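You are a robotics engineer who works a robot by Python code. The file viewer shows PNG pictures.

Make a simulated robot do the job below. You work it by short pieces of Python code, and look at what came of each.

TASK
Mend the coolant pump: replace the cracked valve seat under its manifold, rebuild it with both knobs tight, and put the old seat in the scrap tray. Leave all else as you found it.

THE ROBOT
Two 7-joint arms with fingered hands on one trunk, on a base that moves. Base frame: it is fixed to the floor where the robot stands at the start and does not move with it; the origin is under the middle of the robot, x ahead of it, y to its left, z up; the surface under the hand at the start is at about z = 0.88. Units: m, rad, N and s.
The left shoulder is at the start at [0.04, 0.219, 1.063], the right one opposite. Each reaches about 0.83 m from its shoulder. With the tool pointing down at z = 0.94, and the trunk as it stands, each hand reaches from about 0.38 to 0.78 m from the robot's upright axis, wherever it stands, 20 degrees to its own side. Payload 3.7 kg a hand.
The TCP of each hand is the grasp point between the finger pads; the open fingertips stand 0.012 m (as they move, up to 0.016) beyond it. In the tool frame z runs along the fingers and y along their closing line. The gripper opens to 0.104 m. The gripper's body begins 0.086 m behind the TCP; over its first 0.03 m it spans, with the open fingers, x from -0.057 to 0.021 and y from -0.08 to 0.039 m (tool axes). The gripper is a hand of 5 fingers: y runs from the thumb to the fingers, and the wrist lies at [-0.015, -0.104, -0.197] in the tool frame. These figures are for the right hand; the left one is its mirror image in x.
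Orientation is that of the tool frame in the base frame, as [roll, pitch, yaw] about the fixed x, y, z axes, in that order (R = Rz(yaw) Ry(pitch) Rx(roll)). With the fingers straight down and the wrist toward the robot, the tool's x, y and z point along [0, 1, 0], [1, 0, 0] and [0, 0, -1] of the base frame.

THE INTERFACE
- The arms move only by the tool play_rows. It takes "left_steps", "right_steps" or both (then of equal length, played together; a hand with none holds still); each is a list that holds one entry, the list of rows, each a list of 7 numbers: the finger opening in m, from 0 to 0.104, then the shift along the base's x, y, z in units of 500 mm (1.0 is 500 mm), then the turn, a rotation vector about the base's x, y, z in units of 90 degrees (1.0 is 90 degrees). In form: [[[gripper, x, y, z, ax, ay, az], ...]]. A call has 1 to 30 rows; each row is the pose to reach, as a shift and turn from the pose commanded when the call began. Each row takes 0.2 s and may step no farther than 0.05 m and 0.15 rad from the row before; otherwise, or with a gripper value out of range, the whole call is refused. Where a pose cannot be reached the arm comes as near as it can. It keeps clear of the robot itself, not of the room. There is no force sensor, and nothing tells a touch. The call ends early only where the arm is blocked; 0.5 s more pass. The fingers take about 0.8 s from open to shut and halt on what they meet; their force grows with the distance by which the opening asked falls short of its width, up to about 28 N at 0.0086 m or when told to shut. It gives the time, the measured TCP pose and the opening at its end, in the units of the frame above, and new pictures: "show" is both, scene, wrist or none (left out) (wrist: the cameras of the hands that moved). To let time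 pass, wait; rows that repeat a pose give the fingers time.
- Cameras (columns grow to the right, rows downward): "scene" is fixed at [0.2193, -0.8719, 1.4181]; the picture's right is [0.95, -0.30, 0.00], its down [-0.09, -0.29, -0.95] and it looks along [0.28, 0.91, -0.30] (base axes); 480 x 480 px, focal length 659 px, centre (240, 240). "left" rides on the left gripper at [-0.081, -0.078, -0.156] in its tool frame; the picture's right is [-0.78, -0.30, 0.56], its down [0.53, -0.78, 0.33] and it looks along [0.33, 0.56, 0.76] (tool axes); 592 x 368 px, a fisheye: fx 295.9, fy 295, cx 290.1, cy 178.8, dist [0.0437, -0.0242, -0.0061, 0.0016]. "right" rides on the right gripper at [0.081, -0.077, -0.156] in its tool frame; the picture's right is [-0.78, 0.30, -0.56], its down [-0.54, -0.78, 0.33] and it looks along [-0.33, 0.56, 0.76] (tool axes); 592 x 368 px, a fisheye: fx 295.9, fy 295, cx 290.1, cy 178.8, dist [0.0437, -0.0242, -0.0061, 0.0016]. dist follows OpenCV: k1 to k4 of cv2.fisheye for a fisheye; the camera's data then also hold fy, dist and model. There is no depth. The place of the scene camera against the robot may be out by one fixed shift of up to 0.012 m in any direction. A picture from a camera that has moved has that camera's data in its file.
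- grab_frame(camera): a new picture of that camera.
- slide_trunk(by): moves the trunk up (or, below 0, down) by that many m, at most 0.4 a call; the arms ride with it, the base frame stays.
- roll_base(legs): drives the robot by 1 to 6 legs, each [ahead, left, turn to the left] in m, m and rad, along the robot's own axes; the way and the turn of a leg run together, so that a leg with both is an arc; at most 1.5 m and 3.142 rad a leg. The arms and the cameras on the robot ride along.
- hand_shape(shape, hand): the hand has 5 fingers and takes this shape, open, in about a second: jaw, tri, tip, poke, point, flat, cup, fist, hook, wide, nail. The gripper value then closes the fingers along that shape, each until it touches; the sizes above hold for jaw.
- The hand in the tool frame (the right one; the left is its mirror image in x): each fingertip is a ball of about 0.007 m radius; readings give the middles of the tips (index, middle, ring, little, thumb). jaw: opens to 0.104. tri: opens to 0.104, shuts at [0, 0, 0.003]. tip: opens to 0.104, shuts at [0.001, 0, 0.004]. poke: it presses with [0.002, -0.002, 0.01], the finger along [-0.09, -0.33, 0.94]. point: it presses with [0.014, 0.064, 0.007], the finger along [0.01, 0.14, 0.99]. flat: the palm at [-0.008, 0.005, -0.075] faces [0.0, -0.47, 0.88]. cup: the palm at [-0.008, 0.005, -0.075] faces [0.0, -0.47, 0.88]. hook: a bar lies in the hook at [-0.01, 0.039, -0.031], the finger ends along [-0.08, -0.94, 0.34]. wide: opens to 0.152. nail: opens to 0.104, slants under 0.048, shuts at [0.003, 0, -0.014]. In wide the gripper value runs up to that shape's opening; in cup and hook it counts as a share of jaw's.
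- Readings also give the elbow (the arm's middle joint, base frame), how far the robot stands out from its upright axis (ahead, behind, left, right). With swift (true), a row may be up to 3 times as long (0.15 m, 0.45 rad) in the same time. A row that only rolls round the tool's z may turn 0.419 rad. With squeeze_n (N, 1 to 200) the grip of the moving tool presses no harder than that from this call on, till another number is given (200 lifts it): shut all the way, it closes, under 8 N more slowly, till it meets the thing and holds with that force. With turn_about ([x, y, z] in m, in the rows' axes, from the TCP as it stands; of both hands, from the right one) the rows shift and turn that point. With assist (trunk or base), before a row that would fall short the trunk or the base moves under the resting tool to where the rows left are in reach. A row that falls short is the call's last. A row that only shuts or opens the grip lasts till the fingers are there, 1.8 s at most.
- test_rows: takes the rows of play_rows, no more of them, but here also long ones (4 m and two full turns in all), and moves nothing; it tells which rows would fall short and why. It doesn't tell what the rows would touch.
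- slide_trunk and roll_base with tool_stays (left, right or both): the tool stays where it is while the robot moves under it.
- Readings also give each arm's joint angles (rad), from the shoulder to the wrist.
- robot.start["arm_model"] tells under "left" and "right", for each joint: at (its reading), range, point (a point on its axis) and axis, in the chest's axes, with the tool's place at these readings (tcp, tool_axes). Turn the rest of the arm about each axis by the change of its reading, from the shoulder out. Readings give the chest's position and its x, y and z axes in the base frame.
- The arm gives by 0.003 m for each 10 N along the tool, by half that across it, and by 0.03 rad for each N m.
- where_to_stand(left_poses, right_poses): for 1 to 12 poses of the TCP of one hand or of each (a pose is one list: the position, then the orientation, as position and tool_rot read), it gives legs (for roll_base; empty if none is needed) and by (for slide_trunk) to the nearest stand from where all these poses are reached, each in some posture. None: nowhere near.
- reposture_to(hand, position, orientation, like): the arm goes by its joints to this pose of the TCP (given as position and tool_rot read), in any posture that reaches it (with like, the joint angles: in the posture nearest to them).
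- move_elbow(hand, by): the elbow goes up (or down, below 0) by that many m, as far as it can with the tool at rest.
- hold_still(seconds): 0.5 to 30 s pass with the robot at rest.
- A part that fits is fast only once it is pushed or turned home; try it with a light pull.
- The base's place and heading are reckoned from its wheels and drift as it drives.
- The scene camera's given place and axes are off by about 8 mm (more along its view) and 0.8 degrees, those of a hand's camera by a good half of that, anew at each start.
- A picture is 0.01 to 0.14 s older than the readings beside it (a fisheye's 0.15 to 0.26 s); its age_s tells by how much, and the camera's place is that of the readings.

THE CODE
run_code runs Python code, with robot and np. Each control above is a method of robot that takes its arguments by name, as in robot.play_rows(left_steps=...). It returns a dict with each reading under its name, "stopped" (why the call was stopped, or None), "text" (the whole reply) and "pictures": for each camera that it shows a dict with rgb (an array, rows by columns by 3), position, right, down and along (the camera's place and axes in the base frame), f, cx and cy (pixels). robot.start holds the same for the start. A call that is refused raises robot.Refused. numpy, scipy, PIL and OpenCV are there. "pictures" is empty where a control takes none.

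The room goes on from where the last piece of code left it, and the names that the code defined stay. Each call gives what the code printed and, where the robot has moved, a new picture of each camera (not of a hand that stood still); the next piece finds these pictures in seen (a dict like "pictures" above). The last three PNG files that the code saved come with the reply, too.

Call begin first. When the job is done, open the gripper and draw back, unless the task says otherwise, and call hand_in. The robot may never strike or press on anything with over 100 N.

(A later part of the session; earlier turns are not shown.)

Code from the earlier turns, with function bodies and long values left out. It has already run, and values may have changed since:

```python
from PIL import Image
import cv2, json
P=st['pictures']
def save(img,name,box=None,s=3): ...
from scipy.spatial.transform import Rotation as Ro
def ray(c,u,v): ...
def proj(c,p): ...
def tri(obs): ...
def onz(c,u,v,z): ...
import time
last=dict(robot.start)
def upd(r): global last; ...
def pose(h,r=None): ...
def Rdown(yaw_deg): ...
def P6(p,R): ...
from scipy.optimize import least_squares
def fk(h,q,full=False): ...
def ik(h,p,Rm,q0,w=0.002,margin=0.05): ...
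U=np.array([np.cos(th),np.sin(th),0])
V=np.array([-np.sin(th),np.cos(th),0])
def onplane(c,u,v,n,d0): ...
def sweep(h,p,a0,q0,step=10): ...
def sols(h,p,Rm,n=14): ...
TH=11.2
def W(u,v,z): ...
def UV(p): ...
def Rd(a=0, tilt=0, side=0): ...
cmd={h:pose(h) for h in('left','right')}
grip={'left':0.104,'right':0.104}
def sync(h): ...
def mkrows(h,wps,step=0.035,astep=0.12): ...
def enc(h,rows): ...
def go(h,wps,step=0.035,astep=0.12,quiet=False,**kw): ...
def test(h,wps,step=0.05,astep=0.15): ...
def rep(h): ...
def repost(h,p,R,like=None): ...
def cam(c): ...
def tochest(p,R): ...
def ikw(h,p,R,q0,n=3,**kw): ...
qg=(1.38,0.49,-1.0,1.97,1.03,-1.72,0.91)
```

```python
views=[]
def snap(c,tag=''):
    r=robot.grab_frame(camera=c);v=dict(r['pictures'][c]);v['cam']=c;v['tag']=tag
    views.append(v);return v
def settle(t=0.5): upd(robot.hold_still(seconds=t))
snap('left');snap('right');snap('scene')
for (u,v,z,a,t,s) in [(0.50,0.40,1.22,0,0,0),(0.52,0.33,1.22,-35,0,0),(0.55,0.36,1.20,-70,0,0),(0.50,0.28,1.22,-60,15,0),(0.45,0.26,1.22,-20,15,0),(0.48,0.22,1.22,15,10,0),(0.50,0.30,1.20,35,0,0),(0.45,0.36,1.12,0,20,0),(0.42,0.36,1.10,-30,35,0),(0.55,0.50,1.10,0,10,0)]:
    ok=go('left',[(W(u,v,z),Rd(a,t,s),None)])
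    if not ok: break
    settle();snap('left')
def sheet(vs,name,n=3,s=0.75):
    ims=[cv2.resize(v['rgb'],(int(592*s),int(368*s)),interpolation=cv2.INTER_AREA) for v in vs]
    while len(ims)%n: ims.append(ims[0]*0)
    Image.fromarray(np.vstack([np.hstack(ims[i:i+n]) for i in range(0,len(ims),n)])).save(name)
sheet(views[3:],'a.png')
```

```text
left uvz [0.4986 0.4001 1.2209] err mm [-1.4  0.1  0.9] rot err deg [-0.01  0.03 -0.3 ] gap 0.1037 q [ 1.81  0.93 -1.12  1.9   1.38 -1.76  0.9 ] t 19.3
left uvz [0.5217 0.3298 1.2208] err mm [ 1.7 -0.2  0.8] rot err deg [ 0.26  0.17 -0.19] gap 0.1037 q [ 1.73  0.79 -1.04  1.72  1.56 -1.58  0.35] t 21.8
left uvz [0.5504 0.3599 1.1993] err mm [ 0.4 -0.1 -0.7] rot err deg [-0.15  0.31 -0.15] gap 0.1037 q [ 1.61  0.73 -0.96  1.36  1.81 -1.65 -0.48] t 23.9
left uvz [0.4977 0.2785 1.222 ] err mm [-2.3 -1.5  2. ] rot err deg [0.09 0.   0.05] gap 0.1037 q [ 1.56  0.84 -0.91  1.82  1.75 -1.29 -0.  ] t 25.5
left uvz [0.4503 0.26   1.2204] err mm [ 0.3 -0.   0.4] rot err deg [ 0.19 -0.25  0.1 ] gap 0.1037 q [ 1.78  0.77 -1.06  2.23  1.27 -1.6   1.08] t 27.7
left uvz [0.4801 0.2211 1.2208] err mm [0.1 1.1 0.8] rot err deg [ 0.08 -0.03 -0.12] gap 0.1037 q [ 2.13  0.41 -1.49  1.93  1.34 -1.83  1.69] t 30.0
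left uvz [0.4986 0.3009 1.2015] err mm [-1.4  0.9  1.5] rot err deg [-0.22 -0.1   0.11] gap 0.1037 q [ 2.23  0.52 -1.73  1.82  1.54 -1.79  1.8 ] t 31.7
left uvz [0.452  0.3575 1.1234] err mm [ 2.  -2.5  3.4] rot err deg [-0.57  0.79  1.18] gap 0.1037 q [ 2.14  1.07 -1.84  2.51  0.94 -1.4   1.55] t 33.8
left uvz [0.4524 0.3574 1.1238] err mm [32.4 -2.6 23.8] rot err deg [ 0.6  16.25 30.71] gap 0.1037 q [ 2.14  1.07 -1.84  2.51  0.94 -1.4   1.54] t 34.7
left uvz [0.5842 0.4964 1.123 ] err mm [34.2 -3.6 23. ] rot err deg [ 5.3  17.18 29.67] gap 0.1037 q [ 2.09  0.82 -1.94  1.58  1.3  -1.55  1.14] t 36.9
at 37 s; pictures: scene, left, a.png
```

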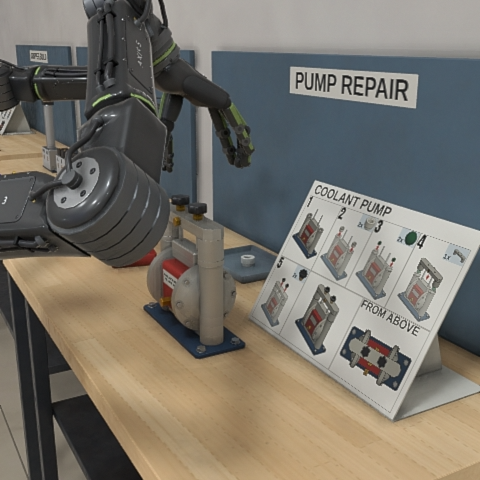

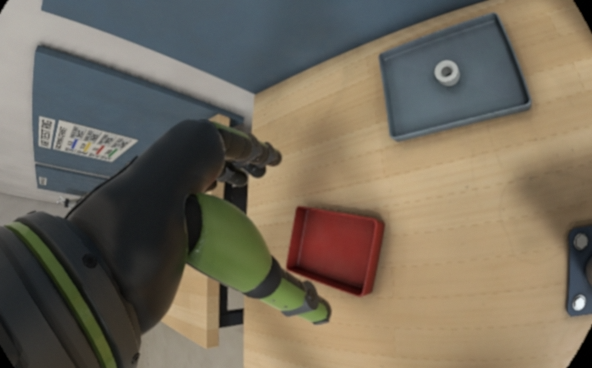

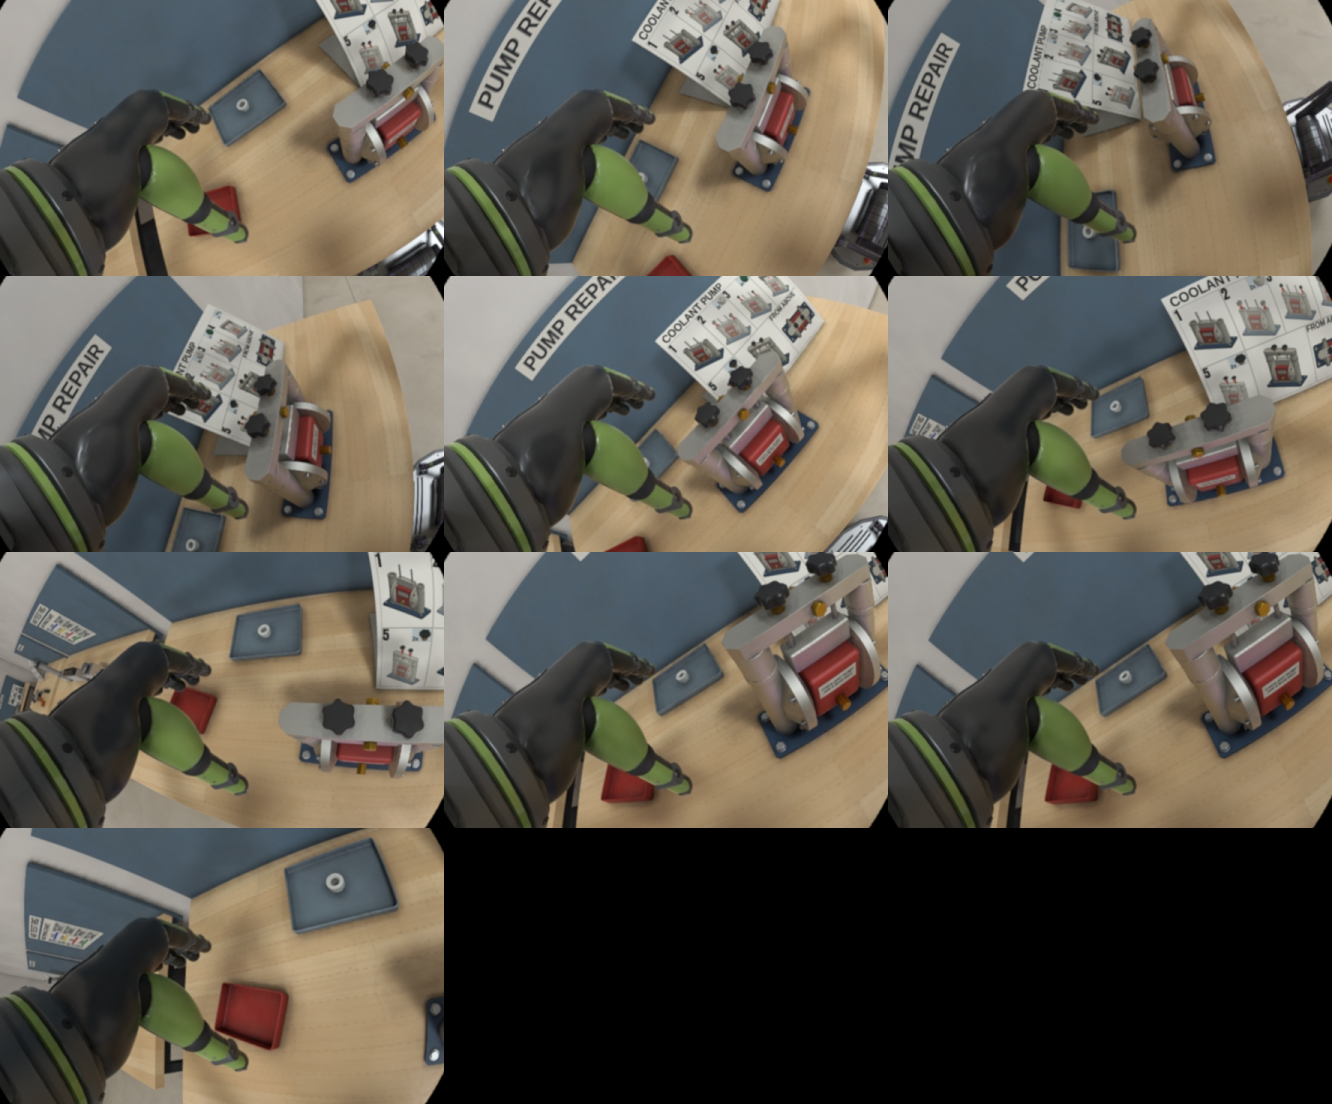

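```python
def go(h,wps,step=0.035,astep=0.12,quiet=False,tol=0.005,atol=2.5,**kw):
    rows=mkrows(h,wps,step,astep)
    while rows:
        k=min(len(rows),24);ch,rows=rows[:k],rows[k:]
        r=upd(robot.play_rows(**{h+'_steps':enc(h,ch)},**kw))
        grip[h]=ch[-1][2]
        extra=[l for l in r['text'].split('\n') if l.split(':')[0] not in KNOWN]
        if extra: print('TEXT',extra)
        cmd[h]=(ch[-1][0],ch[-1][1])
        p,R=pose(h)
        if r['stopped'] or any('short' in l for l in extra):
            print('STOPPED',r['stopped']);rep(h);sync(h);return False
        if np.linalg.norm(p-cmd[h][0])>tol or np.degrees((R*cmd[h][1].inv()).magnitude())>atol:
            print('OFF');rep(h);return False
    if not quiet: rep(h)
    return True
KNOWN=set(l.split(':')[0] for l in robot.start['text'].split('\n'))
print(KNOWN)
sync('left')
go('left',[(W(0.50,0.50,1.22),Rd(0),None)])
for (u,v,z,a,t,s) in [(0.50,-0.05,1.22,0,0,0),(0.52,0.0,1.22,35,0,0),(0.55,-0.02,1.20,70,0,0),(0.50,0.06,1.22,60,15,0),(0.45,0.08,1.22,20,15,0),(0.48,0.12,1.22,-15,10,0),(0.50,0.04,1.20,-35,0,0),(0.55,-0.05,1.22,-30,25,0),(0.47,-0.02,1.16,5,15,0)]:
    ok=go('right',[(W(u,v,z),Rd(a,t,s),None)])
    if not ok: break
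    settle();snap('right')
sheet(views[13:],'a.png')
```

```text
{'stands out', 'left_finger_gap', 'chest axes', 'right_tool_rot', 'chest position', 'trunk travel left (down, up)', 'left_fingertips', 'left_joint angles', 'robot x, y, heading', 'left_position', 'clock', 'right_finger_gap', 'right_elbow', 'left_tool_rot', 'right_position', 'right_joint angles', 'left_shape', 'right_shape', 'left_elbow', 'right_fingertips'}
TEXT ["left joints allow a turn about the tool's z of: [1.92, -2.094]"]
left uvz [0.4967 0.502  1.2185] err mm [-3.3  2.  -1.5] rot err deg [ 0.08  0.17 -0.19] gap 0.1037 q [ 2.3   1.19 -1.74  1.82  1.58 -1.48  0.63] t 39.5
TEXT ["right joints allow a turn about the tool's z of: [2.094, -2.269]"]
right uvz [ 0.4985 -0.0495  1.2211] err mm [-1.5  0.5  1.1] rot err deg [ 0.05  0.04 -0.02] gap 0.1035 q [ 1.82  0.88 -1.13  1.9   1.38 -1.77  0.94] t 40.7
TEXT ["right joints allow a turn about the tool's z of: [2.618, -1.571]"]
right uvz [0.5197 0.0002 1.2203] err mm [-0.3  0.2  0.3] rot err deg [-0.03  0.27  0.22] gap 0.1035 q [ 1.72  0.8  -1.04  1.72  1.56 -1.57  0.34] t 43.0
TEXT ["right joints allow a turn about the tool's z of: [3.142, -0.873]"]
right uvz [ 0.5511 -0.0195  1.1999] err mm [ 1.1  0.5 -0.1] rot err deg [-0.02  0.06  0.23] gap 0.1035 q [ 1.64  0.71 -0.99  1.35  1.82 -1.63 -0.48] t 45.1
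TEXT ["right joints allow a turn about the tool's z of: [3.491, -2.443]"]
right uvz [0.499  0.0608 1.2189] err mm [-1.   0.8 -1.1] rot err deg [0.15 0.31 0.2 ] gap 0.1035 q [ 1.56  0.83 -0.94  1.82  1.75 -1.27 -0.01] t 46.7
TEXT ["right joints allow a turn about the tool's z of: [2.618, -3.665]"]
right uvz [0.4503 0.0822 1.2206] err mm [0.3 2.2 0.6] rot err deg [ 0.25  0.03 -0.08] gap 0.1035 q [ 1.79  0.74 -1.08  2.22  1.26 -1.58  1.1 ] t 48.9
TEXT ["right joints allow a turn about the tool's z of: [2.094, -3.491]"]
right uvz [0.4811 0.12   1.2206] err mm [1.1 0.  0.6] rot err deg [ 0.07  0.22 -0.2 ] gap 0.1035 q [ 2.11  0.38 -1.47  1.92  1.33 -1.84  1.69] t 51.1
TEXT ["right joints allow a turn about the tool's z of: [1.571, -3.142]"]
right uvz [0.5006 0.0383 1.1994] err mm [ 0.6 -1.7 -0.6] rot err deg [ 0.13  0.29 -0.14] gap 0.1035 q [ 2.24  0.5  -1.74  1.8   1.55 -1.77  1.79] t 52.8
TEXT ["right joints allow a turn about the tool's z of: [1.745, -4.189]"]
right uvz [ 0.5528 -0.0535  1.2184] err mm [ 2.8 -3.5 -1.6] rot err deg [-0.15  0.1  -0.04] gap 0.1035 q [ 2.3   0.7  -1.91  2.01  1.05 -1.66  1.7 ] t 54.5
TEXT ["right joints allow a turn about the tool's z of: [2.269, -4.014]"]
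right uvz [ 0.4698 -0.0208  1.1591] err mm [-0.2 -0.8 -0.9] rot err deg [ 0.24 -0.22  0.08] gap 0.1035 q [ 2.26  1.06 -1.84  2.34  1.18 -1.25  1.28] t 56.6
at 57 s; pictures: scene, right, left, a.png
```

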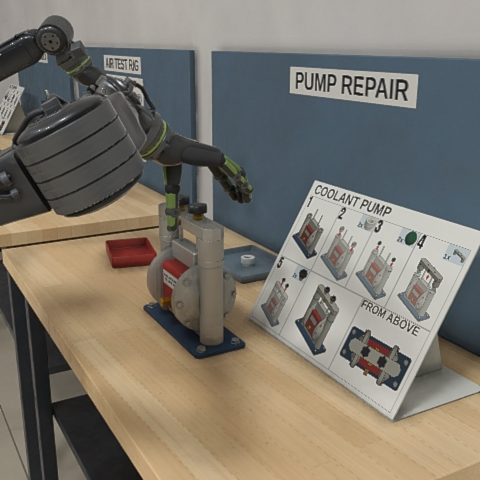

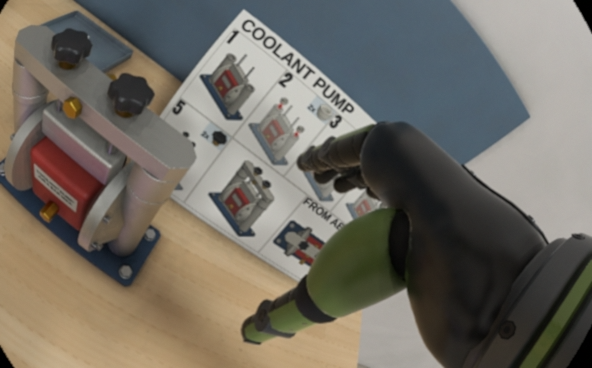

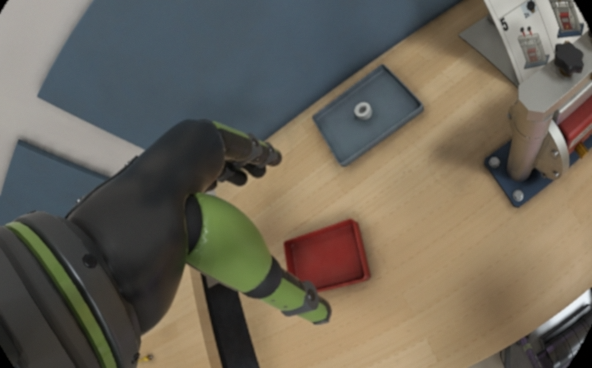

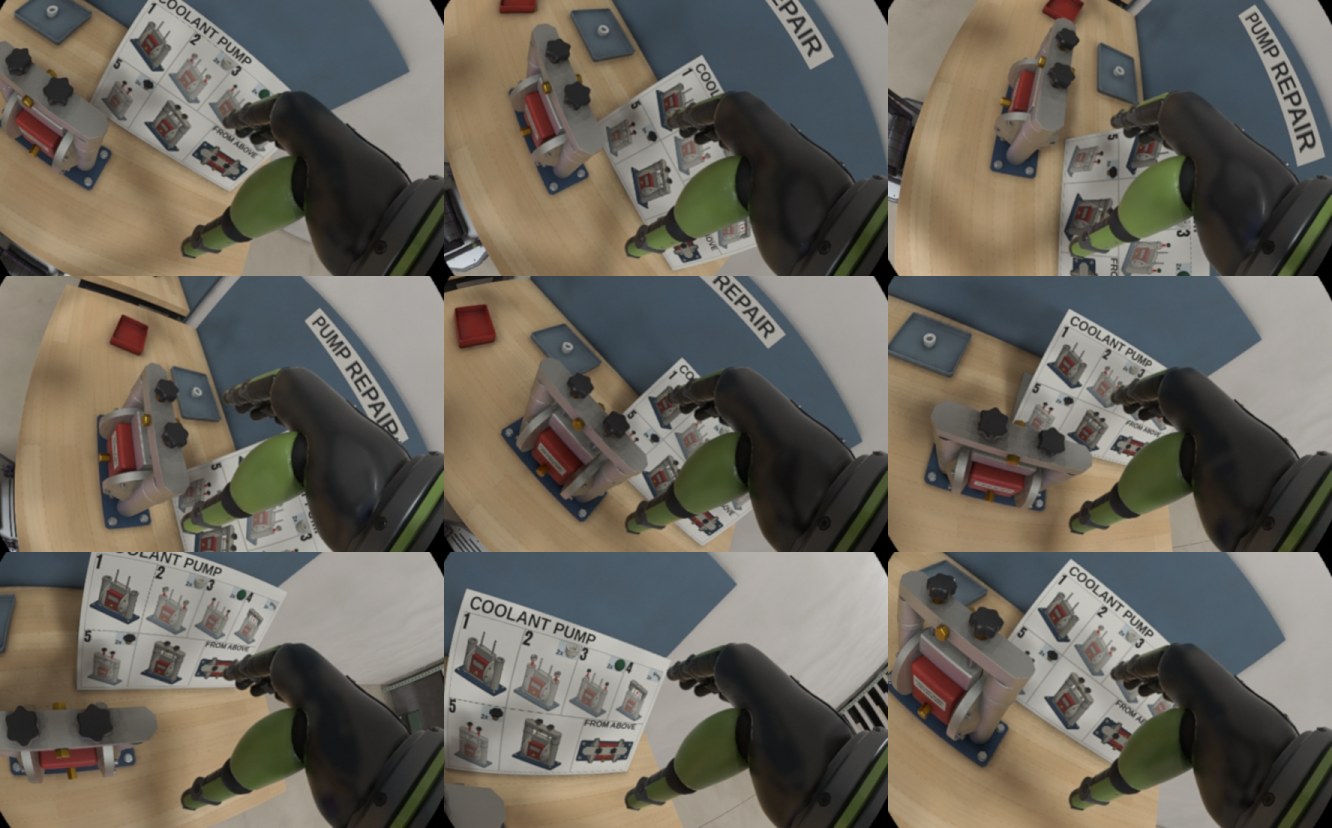

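```python
save(views[10]['rgb'],'a.png',(340,0,592,280),4)
save(views[20]['rgb'],'b.png',(0,40,310,300),4)
# hand masks
def handmask(c):
    m=np.full((368,592),255,np.uint8)
    poly=np.array([(0,200),(60,205),(130,150),(180,112),(225,112),(290,145),(290,175),(245,200),(285,255),(340,295),(340,335),(290,325),(200,285),(150,345),(145,368),(0,368)])
    if c=='right': poly=np.c_[581-poly[:,0],poly[:,1]];poly=np.vstack([poly,[(592,368),(592,200)]])
    cv2.fillPoly(m,[poly.astype(np.int32)],0)
    return m
sift=cv2.SIFT_create(contrastThreshold=0.015)
def feats(v):
    g=cv2.cvtColor(v['rgb'],cv2.COLOR_RGB2GRAY);g=cv2.resize(g,None,fx=2,fy=2,interpolation=cv2.INTER_CUBIC)
    m=None if v['cam']=='scene' else cv2.resize(handmask(v['cam']),None,fx=2,fy=2,interpolation=cv2.INTER_NEAREST)
    k,d=sift.detectAndCompute(g,m)
    v['kp']=np.array([((p.pt[0]-0.25)+0.5)/2-0.5 for p in k])[:,None]*[1,0]+np.array([((p.pt[1]-0.25)+0.5)/2-0.5 for p in k])[:,None]*[0,1]
    d=np.sqrt(d/d.sum(1,keepdims=True));v['des']=d.astype(np.float32)
    v['rays']=np.array([ray(v,*p)[1] for p in v['kp']])
for v in views: feats(v)
print([len(v['kp']) for v in views])
bf=cv2.BFMatcher()
pairs={}
for i in range(len(views)):
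    for j in range(i+1,len(views)):
        a,b=views[i],views[j];t=b['position']-a['position']
        if np.linalg.norm(t)<0.02: continue
        ms=[m for m,n in bf.knnMatch(a['des'],b['des'],k=2) if m.distance<0.75*n.distance]
        out=[]
        for m in ms:
            ra,rb=a['rays'][m.queryIdx],b['rays'][m.trainIdx]
            n=np.cross(t,ra);n/=np.linalg.norm(n)
            if abs(n@rb)<0.04: out.append((m.queryIdx,m.trainIdx))
        pairs[i,j]=out
print(sum(len(o) for o in pairs.values()))
```

```text
[488, 1160, 5355, 517, 738, 846, 696, 957, 947, 772, 485, 456, 294, 997, 772, 773, 683, 625, 789, 1202, 1299, 909]
18799
at 57 s; pictures: a.png, b.png
```

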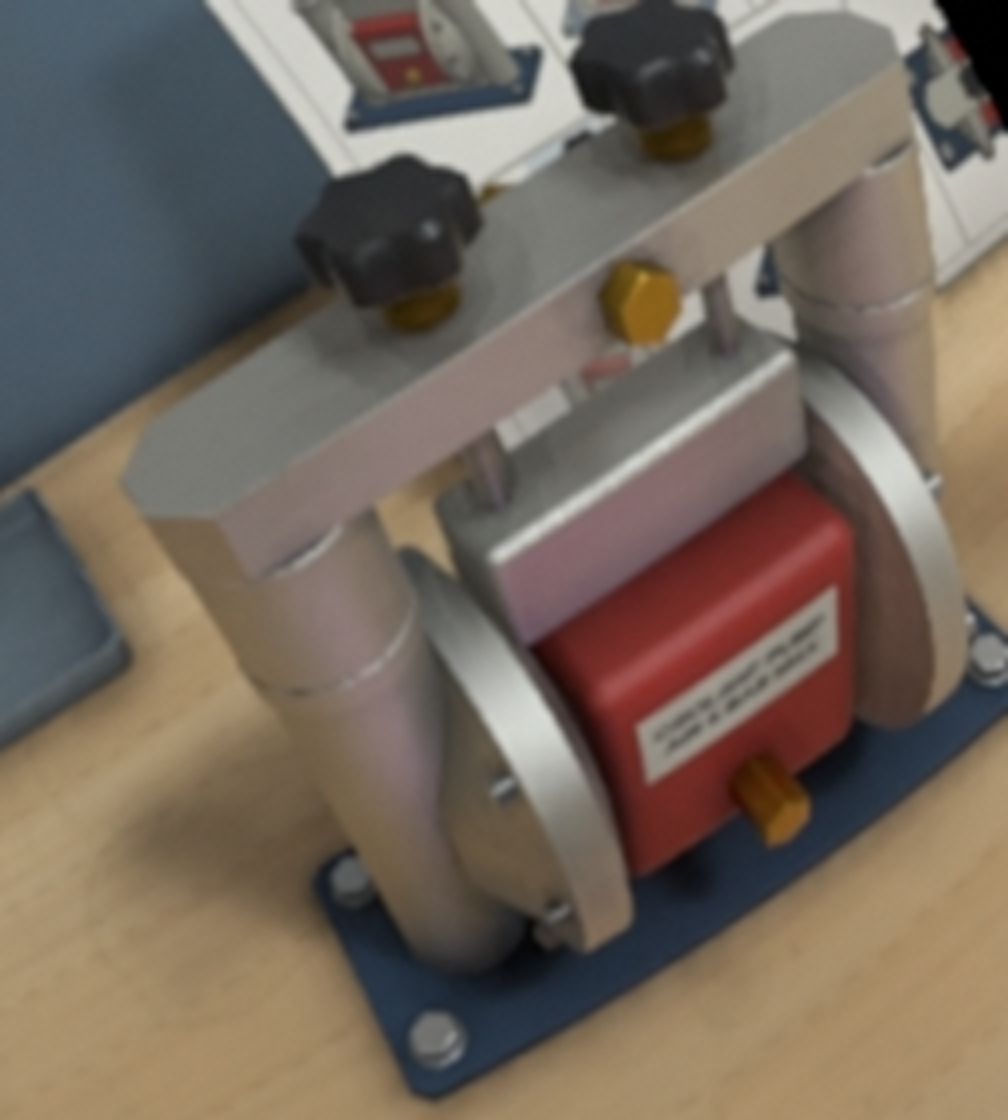

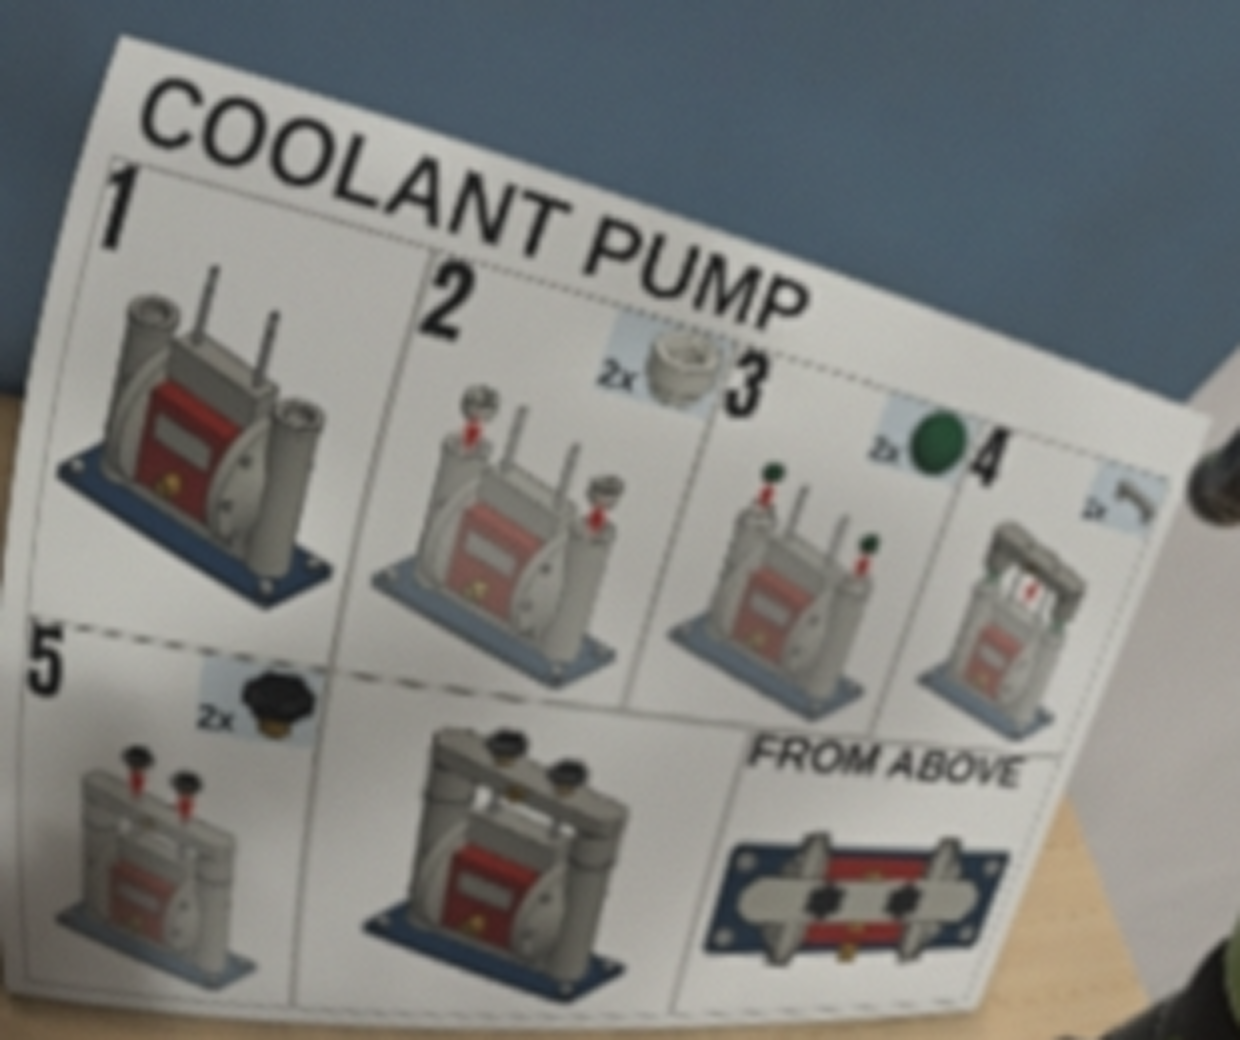

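```python
from scipy.sparse import lil_matrix, coo_matrix
from scipy.sparse.linalg import spsolve
def build_tracks(pairs,views):
    par={}
    def find(x):
        while par.setdefault(x,x)!=x:
            par[x]=par[par[x]];x=par[x]
        return x
    for (i,j),o in pairs.items():
        for a,b in o: par[find((i,a))]=find((j,b))
    T={}
    for x in list(par): T.setdefault(find(x),[]).append(x)
    out=[]
    for t in T.values():
        d={}
        for i,a in t: d.setdefault(i,[]).append(views[i]['kp'][a])
        ob=[(i,np.mean(k,0)) for i,k in d.items() if np.ptp(np.array(k),axis=0).max()<1.5]
        if len(ob)<3: continue
        try: p,res=tri([(views[i],*k) for i,k in ob])
        except Exception: continue
        ob=[o for o in ob if np.linalg.norm(proj(views[o[0]],p)-o[1])<(16 if views[o[0]]['cam']=='scene' else 9)]
        if len(ob)<3: continue
        p,res=tri([(views[i],*k) for i,k in ob])
        rs=np.array([ray(views[i],*k)[1] for i,k in ob])
        if (rs@rs.T).min()>np.cos(np.radians(6)) or np.linalg.norm(p-[0.5,0.3,1])>0.9: continue
        out.append((p,ob))
    return out
def applyd(v,d):
    # d: 3 shift + 3 rot in camera axes
    M=np.array([v['right'],v['down'],v['along']]).T
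    u_,_,vt=np.linalg.svd(M);M=u_@vt
    o=dict(v);o['position']=np.array(v['position'])+M@d[:3]
    M=M@Ro.from_rotvec(d[3:]).as_matrix();o['right'],o['down'],o['along']=M.T
    return o
CN=['left','right','scene']
def BA(views,tracks,iters=12,sig=0.5,sp=0.0007,sr=0.003,mount0=None):
    nv=len(views);X=np.array([t[0] for t in tracks]);mo=np.zeros((3,6)) if mount0 is None else mount0.copy();dv=np.zeros((nv,6))
    byv=[[] for _ in views]
    for k,(p,ob) in enumerate(tracks):
        for i,uv in ob: byv[i].append((k,uv))
    N=18+6*nv+3*len(X)
    for it in range(iters):
        I=[];J=[];Dd=[];rr=[];n=0;errs=[]
        for i,v in enumerate(views):
            if not byv[i]: continue
            ci=CN.index(v['cam']);ks=np.array([k for k,_ in byv[i]]);uv=np.array([u for _,u in byv[i]])
            d=mo[ci]+dv[i];c=applyd(v,d);p0=np.atleast_2d(proj(c,X[ks]));e=p0-uv
            en=np.linalg.norm(e,axis=1);errs.append(en)
            sc=max(0.6,4*0.6**it);w=1/np.sqrt(1+(en/sc)**2)/sig
            idx=n+np.arange(2*len(ks)).reshape(-1,2)
            for a in range(6):
                dd=d.copy();dd[a]+=1e-5;g=(np.atleast_2d(proj(applyd(v,dd),X[ks]))-p0)/1e-5*w[:,None]
                for col in (6*ci+a,18+6*i+a):
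                    I.append(idx.ravel());J.append(np.full(idx.size,col));Dd.append(g.ravel())
            for a in range(3):
                Y=X[ks].copy();Y[:,a]+=1e-5;g=(np.atleast_2d(proj(c,Y))-p0)/1e-5*w[:,None]
                I.append(idx.ravel());J.append(np.repeat(18+6*nv+3*ks+a,2));Dd.append(g.ravel())
            rr.append((e*w[:,None]).ravel());n+=2*len(ks)
        s=np.r_[np.tile([.005]*3+[.01]*3,2),[.015]*3+[.02]*3,np.concatenate([[1e-5]*6 if v['cam']=='scene' else [sp]*3+[sr]*3 for v in views])]
        I.append(n+np.arange(len(s)));J.append(np.arange(len(s)));Dd.append(1/s);rr.append(np.r_[mo.ravel(),dv.ravel()]/s);n+=len(s)
        A=coo_matrix((np.concatenate(Dd),(np.concatenate(I),np.concatenate(J))),shape=(n,N)).tocsr();r=np.concatenate(rr)
        H=(A.T@A).tocsc();import scipy.sparse as sps
        dx=-spsolve(H+sps.identity(N)*10,A.T@r)
        mo+=dx[:18].reshape(3,6);dv+=dx[18:18+6*nv].reshape(nv,6);X+=dx[18+6*nv:].reshape(-1,3)
    en=np.concatenate(errs);print('obs',len(en),'median px',np.median(en).round(3),'frac<1',(en<1).mean().round(2),[len(b) for b in byv])
    return mo,dv,X
tracks=build_tracks(pairs,views);print(len(tracks))
t0=time.time();mo,dv,X=BA(views,tracks);print(time.time()-t0)
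print(mo*1000);print((dv*1000).round(1))
```

```text
858
obs 4659 median px 0.212 frac<1 0.9 [116, 358, 235, 129, 238, 229, 243, 324, 312, 101, 57, 57, 15, 325, 208, 163, 201, 160, 239, 305, 333, 311]
6.63884425163269
[[ 0.9941  2.1921 -8.4009 -5.1022  8.0594 -5.5277]
 [ 1.8004  1.1335  8.1608  2.72   -6.0776 -3.6255]
 [ 5.7843  7.6645  2.9209  7.7349  1.5721 -4.076 ]]
[[ 0.1  0.  -0.2  3.5 -0.8 -1.2]
 [ 0.9 -0.3 -0.5 -2.4 -1.1  1. ]
 [ 0.   0.   0.   0.   0.  -0. ]
 [-0.2 -0.4  0.2 -1.1 -0.7 -1.5]
 [ 0.7  0.2  0.   1.4  0.1  1.6]
 [-0.8 -0.  -0.5  1.   0.5  0.3]
 [ 0.2  0.6  0.1 -1.1  1.9  0.6]
 [ 0.4  0.1 -0.3 -0.3  0.2 -0.6]
 [ 0.2 -0.3 -0.3 -1.5 -1.3  0.7]
 [-0.3  0.4  0.3 -3.  -1.   3. ]
 [-0.1 -0.2  0.7  1.8 -0.4 -2.4]
 [-0.5 -0.4 -0.2  0.1 -0.1 -0.2]
 [ 0.2 -0.  -0.  -1.2  2.3 -0.8]
 [-0.5 -0.6  0.8  0.3 -0.8 -2.2]
 [-0.   0.2 -0.3  1.3 -1.2 -0.4]
 [-0.2  0.2  0.4 -0.7 -0.4 -1.8]
 [-1.2 -0.2  0.1  1.5 -0.7  0.7]
 [ 0.5  0.8  0.4 -1.2  0.3 -0.6]
 [ 0.4 -0.1  0.3  0.3  1.6  2. ]
 [ 0.2  0.3 -0.9 -1.2  0.6  0.9]
 [ 0.6 -0.3 -0.4  2.2  2.8  0.7]
 [-0.6  0.1  0.2 -0.  -1.6 -0.7]]
at 57 s; pictures: none, as the robot has not moved
```

```python
MO={c:mo[i].copy() for i,c in enumerate(CN)}
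CV=[applyd(v,MO[v['cam']]+dv[i]) for i,v in enumerate(views)]
MAPX=[];MAPD=[]
for k,(p,ob) in enumerate(tracks):
    es=[np.linalg.norm(proj(CV[i],X[k])-uv) for i,uv in ob]
    if np.median(es)>0.6: continue
    for (i,uv),e in zip(ob,es):
        if e<0.8:
            j=np.argmin(np.linalg.norm(views[i]['kp']-uv,axis=1));MAPX.append(X[k]);MAPD.append(views[i]['des'][j])
MAPX=np.array(MAPX);MAPD=np.array(MAPD);print(MAPX.shape)
def loc(v,verbose=True):
    c=applyd(v,MO[v['cam']])
    if v['cam']=='scene': return c
    feats(v)
    pp=proj(c,MAPX);D=v['des']@MAPD.T
    near=np.linalg.norm(v['kp'][:,None]-pp[None],axis=2)<4
    D=np.where(near,D,0);j=D.argmax(1);ok=D.max(1)>0.90
    if ok.sum()<8:
        if verbose: print('loc: few',ok.sum())
        c['d']=np.zeros(6);return c
    Xs=MAPX[j[ok]];uv=v['kp'][ok];s=np.array([.0007]*3+[.0025]*3)
    f=lambda x:np.r_[(proj(applyd(c,x*s),Xs)-uv).ravel()/0.5,x]
    x=least_squares(f,np.zeros(6),loss='soft_l1').x
    c2=applyd(c,x*s);c2['d']=x*s
    if verbose: print('loc',v['cam'],ok.sum(),'med',np.median(np.linalg.norm(proj(c2,Xs)-uv,axis=1)).round(2),(x*s*1000).round(1))
    return c2
shots=[]
def look(c,verbose=False):
    v=dict(robot.grab_frame(camera=c)['pictures'][c]);v['cam']=c
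    o=loc(v,verbose);o['tcp']={h:pose(h) for h in('left','right')};shots.append(o);return o
def ortho(c,u0,v0,z,half=0.06,res=0.0002,halfv=None):
    # picture: up = +u, left = +v
    hv=halfv or half
    us=u0+half-np.arange(int(round(2*half/res)))*res;vs=v0+hv-np.arange(int(round(2*hv/res)))*res
    G=us[:,None,None]*U+vs[None,:,None]*V+np.array([0,0,z])
    pp=proj(c,G.reshape(-1,3)).reshape(len(us),len(vs),2).astype(np.float32)
    return cv2.remap(c['rgb'],pp[...,0],pp[...,1],cv2.INTER_CUBIC)
def grid(im,u0,v0,half,res,halfv=None,st=0.01):
    hv=halfv or half;im=im.copy()
    for u in np.arange(np.ceil((u0-half)/st),(u0+half)/st)*st:
        y=int(round((u0+half-u)/res));cv2.line(im,(0,y),(8,y),(255,255,0),1);cv2.putText(im,'%.2f'%u,(9,y+4),0,0.35,(255,255,0),1)
    for v in np.arange(np.ceil((v0-hv)/st),(v0+hv)/st)*st:
        x=int(round((v0+hv-v)/res));cv2.line(im,(x,0),(x,8),(255,255,0),1);cv2.putText(im,'%.2f'%v,(x-12,18),0,0.35,(255,255,0),1)
    return im
def tile(ims,name,n=2):
    H=max(i.shape[0] for i in ims);Wd=max(i.shape[1] for i in ims)
    ims=[np.pad(i,((0,H-i.shape[0]+2),(0,Wd-i.shape[1]+2),(0,0))) for i in ims]
    while len(ims)%n: ims.append(ims[0]*0)
    Image.fromarray(np.vstack([np.hstack(ims[i:i+n]) for i in range(0,len(ims),n)])).save(name)
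def gam(im,g=0.6): return (255*(im/255.)**g).astype(np.uint8)
tile([grid(gam(ortho(CV[i],0.522,0.167,1.133,0.04,0.00025,0.075)),0.522,0.167,0.04,0.00025,0.075) for i in (9,8,19,18,10,21,5,15)],'a.png')
# fingertip check
def tips(h,r=None):
    r=r or last;p,R=pose(h,r);return p+R.apply(np.array(r[h+'_fingertips']))
def crop(c,ctr,half=60,s=5,pts=None,g=1.0,col=(255,0,255)):
    x0,y0=int(round(ctr[0]))-half,int(round(ctr[1]))-half
    M=np.array([[s,0,-x0*s+(s-1)/2],[0,s,-y0*s+(s-1)/2]],float)
    im=cv2.warpAffine(c['rgb'],M,(2*half*s,2*half*s),flags=cv2.INTER_CUBIC)
    if g!=1: im=gam(im,g)
    if pts is not None:
        for q in np.atleast_2d(proj(c,pts)):
            cv2.circle(im,tuple(int(round(a)) for a in M@np.r_[q,1]),1 if len(np.atleast_2d(pts))>12 else 2,col,-1)
    cv2.putText(im,'%d,%d x%d'%(x0,y0,s),(3,12),0,0.4,(255,255,0),1)
    return im
cl,cr=look('left',True),look('right',True)
tile([crop(cl,proj(cl,tips('left')[0]),40,6,tips('left'),0.7),crop(cl,proj(cl,tips('left')[4]),40,6,tips('left'),0.7),crop(cr,proj(cr,tips('right')[0]),40,6,tips('right'),0.7),crop(cr,proj(cr,tips('right')[4]),40,6,tips('right'),0.7)],'b.png')
```

```text
(3861, 3)
loc left 64 med 0.35 [ 0.7  1.3 -0.4 -0.1  0.9 -1. ]
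loc right 313 med 0.19 [ 0.   0.   0.4 -0.  -2.9 -0.9]
at 57 s; pictures: a.png, b.png
```

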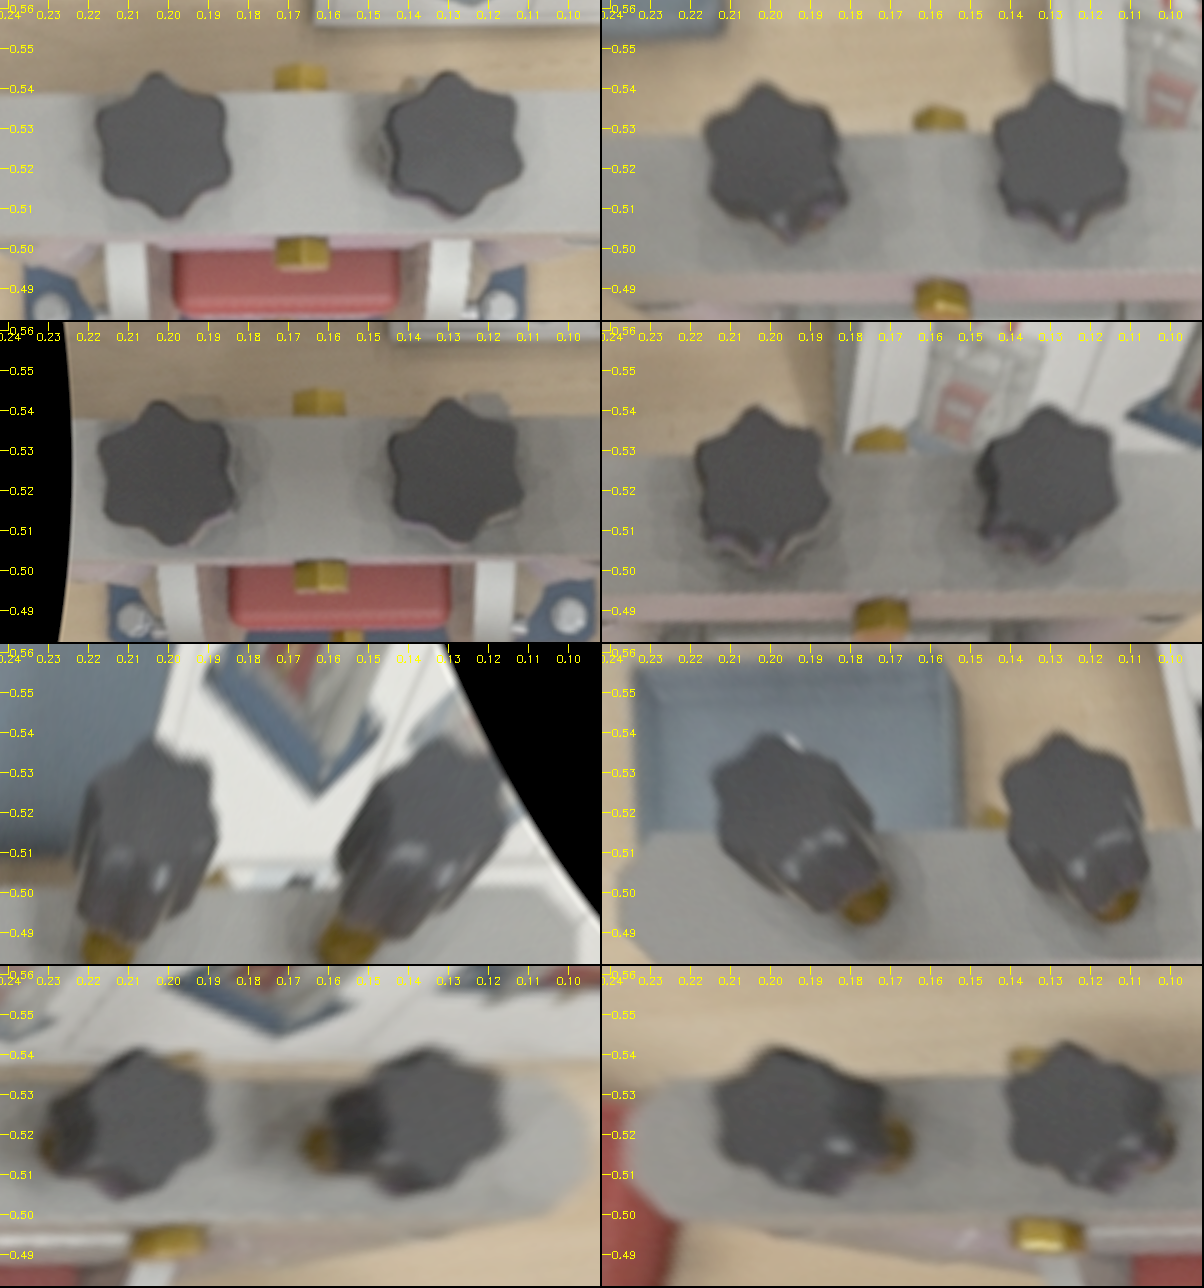

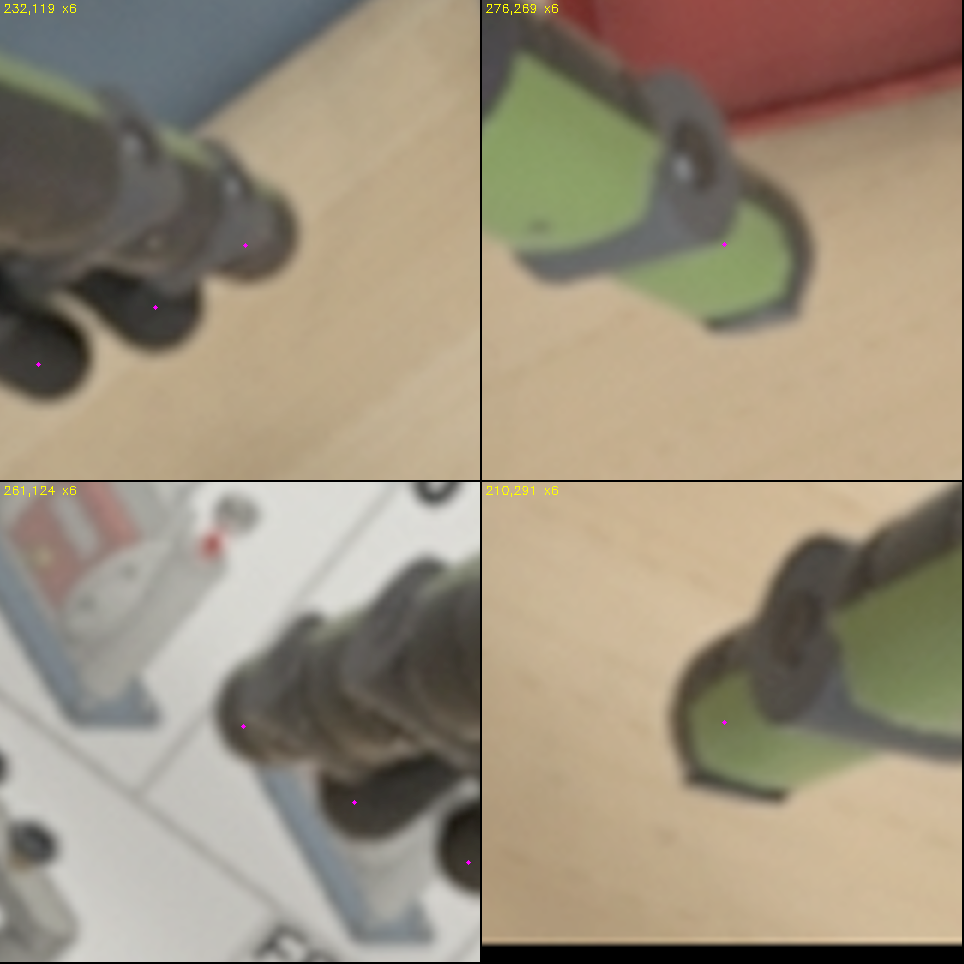

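```python
def opt(c,u,v,z0):  # observation from an ortho reading
    return (c,*proj(c,W(u,v,z0)))
def px2uv(x,y,u0,v0,half,res,hv=None): return u0+half-y*res, v0+(hv or half)-x*res
ids=(9,8,19,18,10,21,5,15)
def fromtile(k,x,y):
    x-=602*(k%2);y-=322*(k//2)
    return opt(CV[ids[k]],*px2uv(x,y,0.522,0.167,0.04,0.00025,0.075),1.133)
p,e=tri([fromtile(0,157,72),fromtile(1,764,82),fromtile(2,158,400),fromtile(3,756,405),fromtile(4,152,738),fromtile(5,770,733),fromtile(6,138,1048),fromtile(7,776,1045)]);print(UV(p),e)
p,e=tri([fromtile(0,447,71),fromtile(1,1054,81),fromtile(2,447,398),fromtile(3,1046,405),fromtile(4,432,738),fromtile(5,1060,732),fromtile(6,425,1046),fromtile(7,1068,1042)]);print(UV(p),e)
def orthoU(c,u,v0,z0,hv=0.12,hz=0.08,res=0.0004):
    zs=z0+hz-np.arange(int(round(2*hz/res)))*res;vs=v0+hv-np.arange(int(round(2*hv/res)))*res
    G=u*U+vs[None,:,None]*V+zs[:,None,None]*np.array([0,0,1.])
    pp=proj(c,G.reshape(-1,3)).reshape(len(zs),len(vs),2).astype(np.float32)
    return grid(cv2.remap(c['rgb'],pp[...,0],pp[...,1],cv2.INTER_CUBIC),z0,v0,hz,res,hv,0.02)
def orthoV(c,v,u0,z0,hu=0.06,hz=0.08,res=0.0003):
    zs=z0+hz-np.arange(int(round(2*hz/res)))*res;us=u0+hu-np.arange(int(round(2*hu/res)))*res
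    G=v*V+us[None,:,None]*U+zs[:,None,None]*np.array([0,0,1.])
    pp=proj(c,G.reshape(-1,3)).reshape(len(zs),len(us),2).astype(np.float32)
    return grid(cv2.remap(c['rgb'],pp[...,0],pp[...,1],cv2.INTER_CUBIC),z0,u0,hz,res,hu,0.02)
SC=applyd(dict(P['scene'],cam='scene'),MO['scene'])
tile([orthoU(CV[10],0.507,0.165,1.06),orthoU(CV[21],0.507,0.165,1.06),orthoV(SC,0.129,0.526,1.07),orthoV(SC,0.075,0.526,1.07)],'a.png')
tile([grid(gam(ortho(CV[i],0.526,0.165,1.103,0.04,0.0004,0.12),0.8),0.526,0.165,0.04,0.0004,0.12,0.02) for i in (9,8,19,18,10,21,5,15,6,16)],'b.png')
```

```text
[0.5438 0.2031 1.1294] [0.0012, 0.0002, 0.0005, 0.0004, 0.001, 0.0003, 0.001, 0.0002]
[0.5446 0.1296 1.1287] [0.0008, 0.0002, 0.0006, 0.0008, 0.0009, 0.0003, 0.0009, 0.0004]
at 57 s; pictures: a.png, b.png
```

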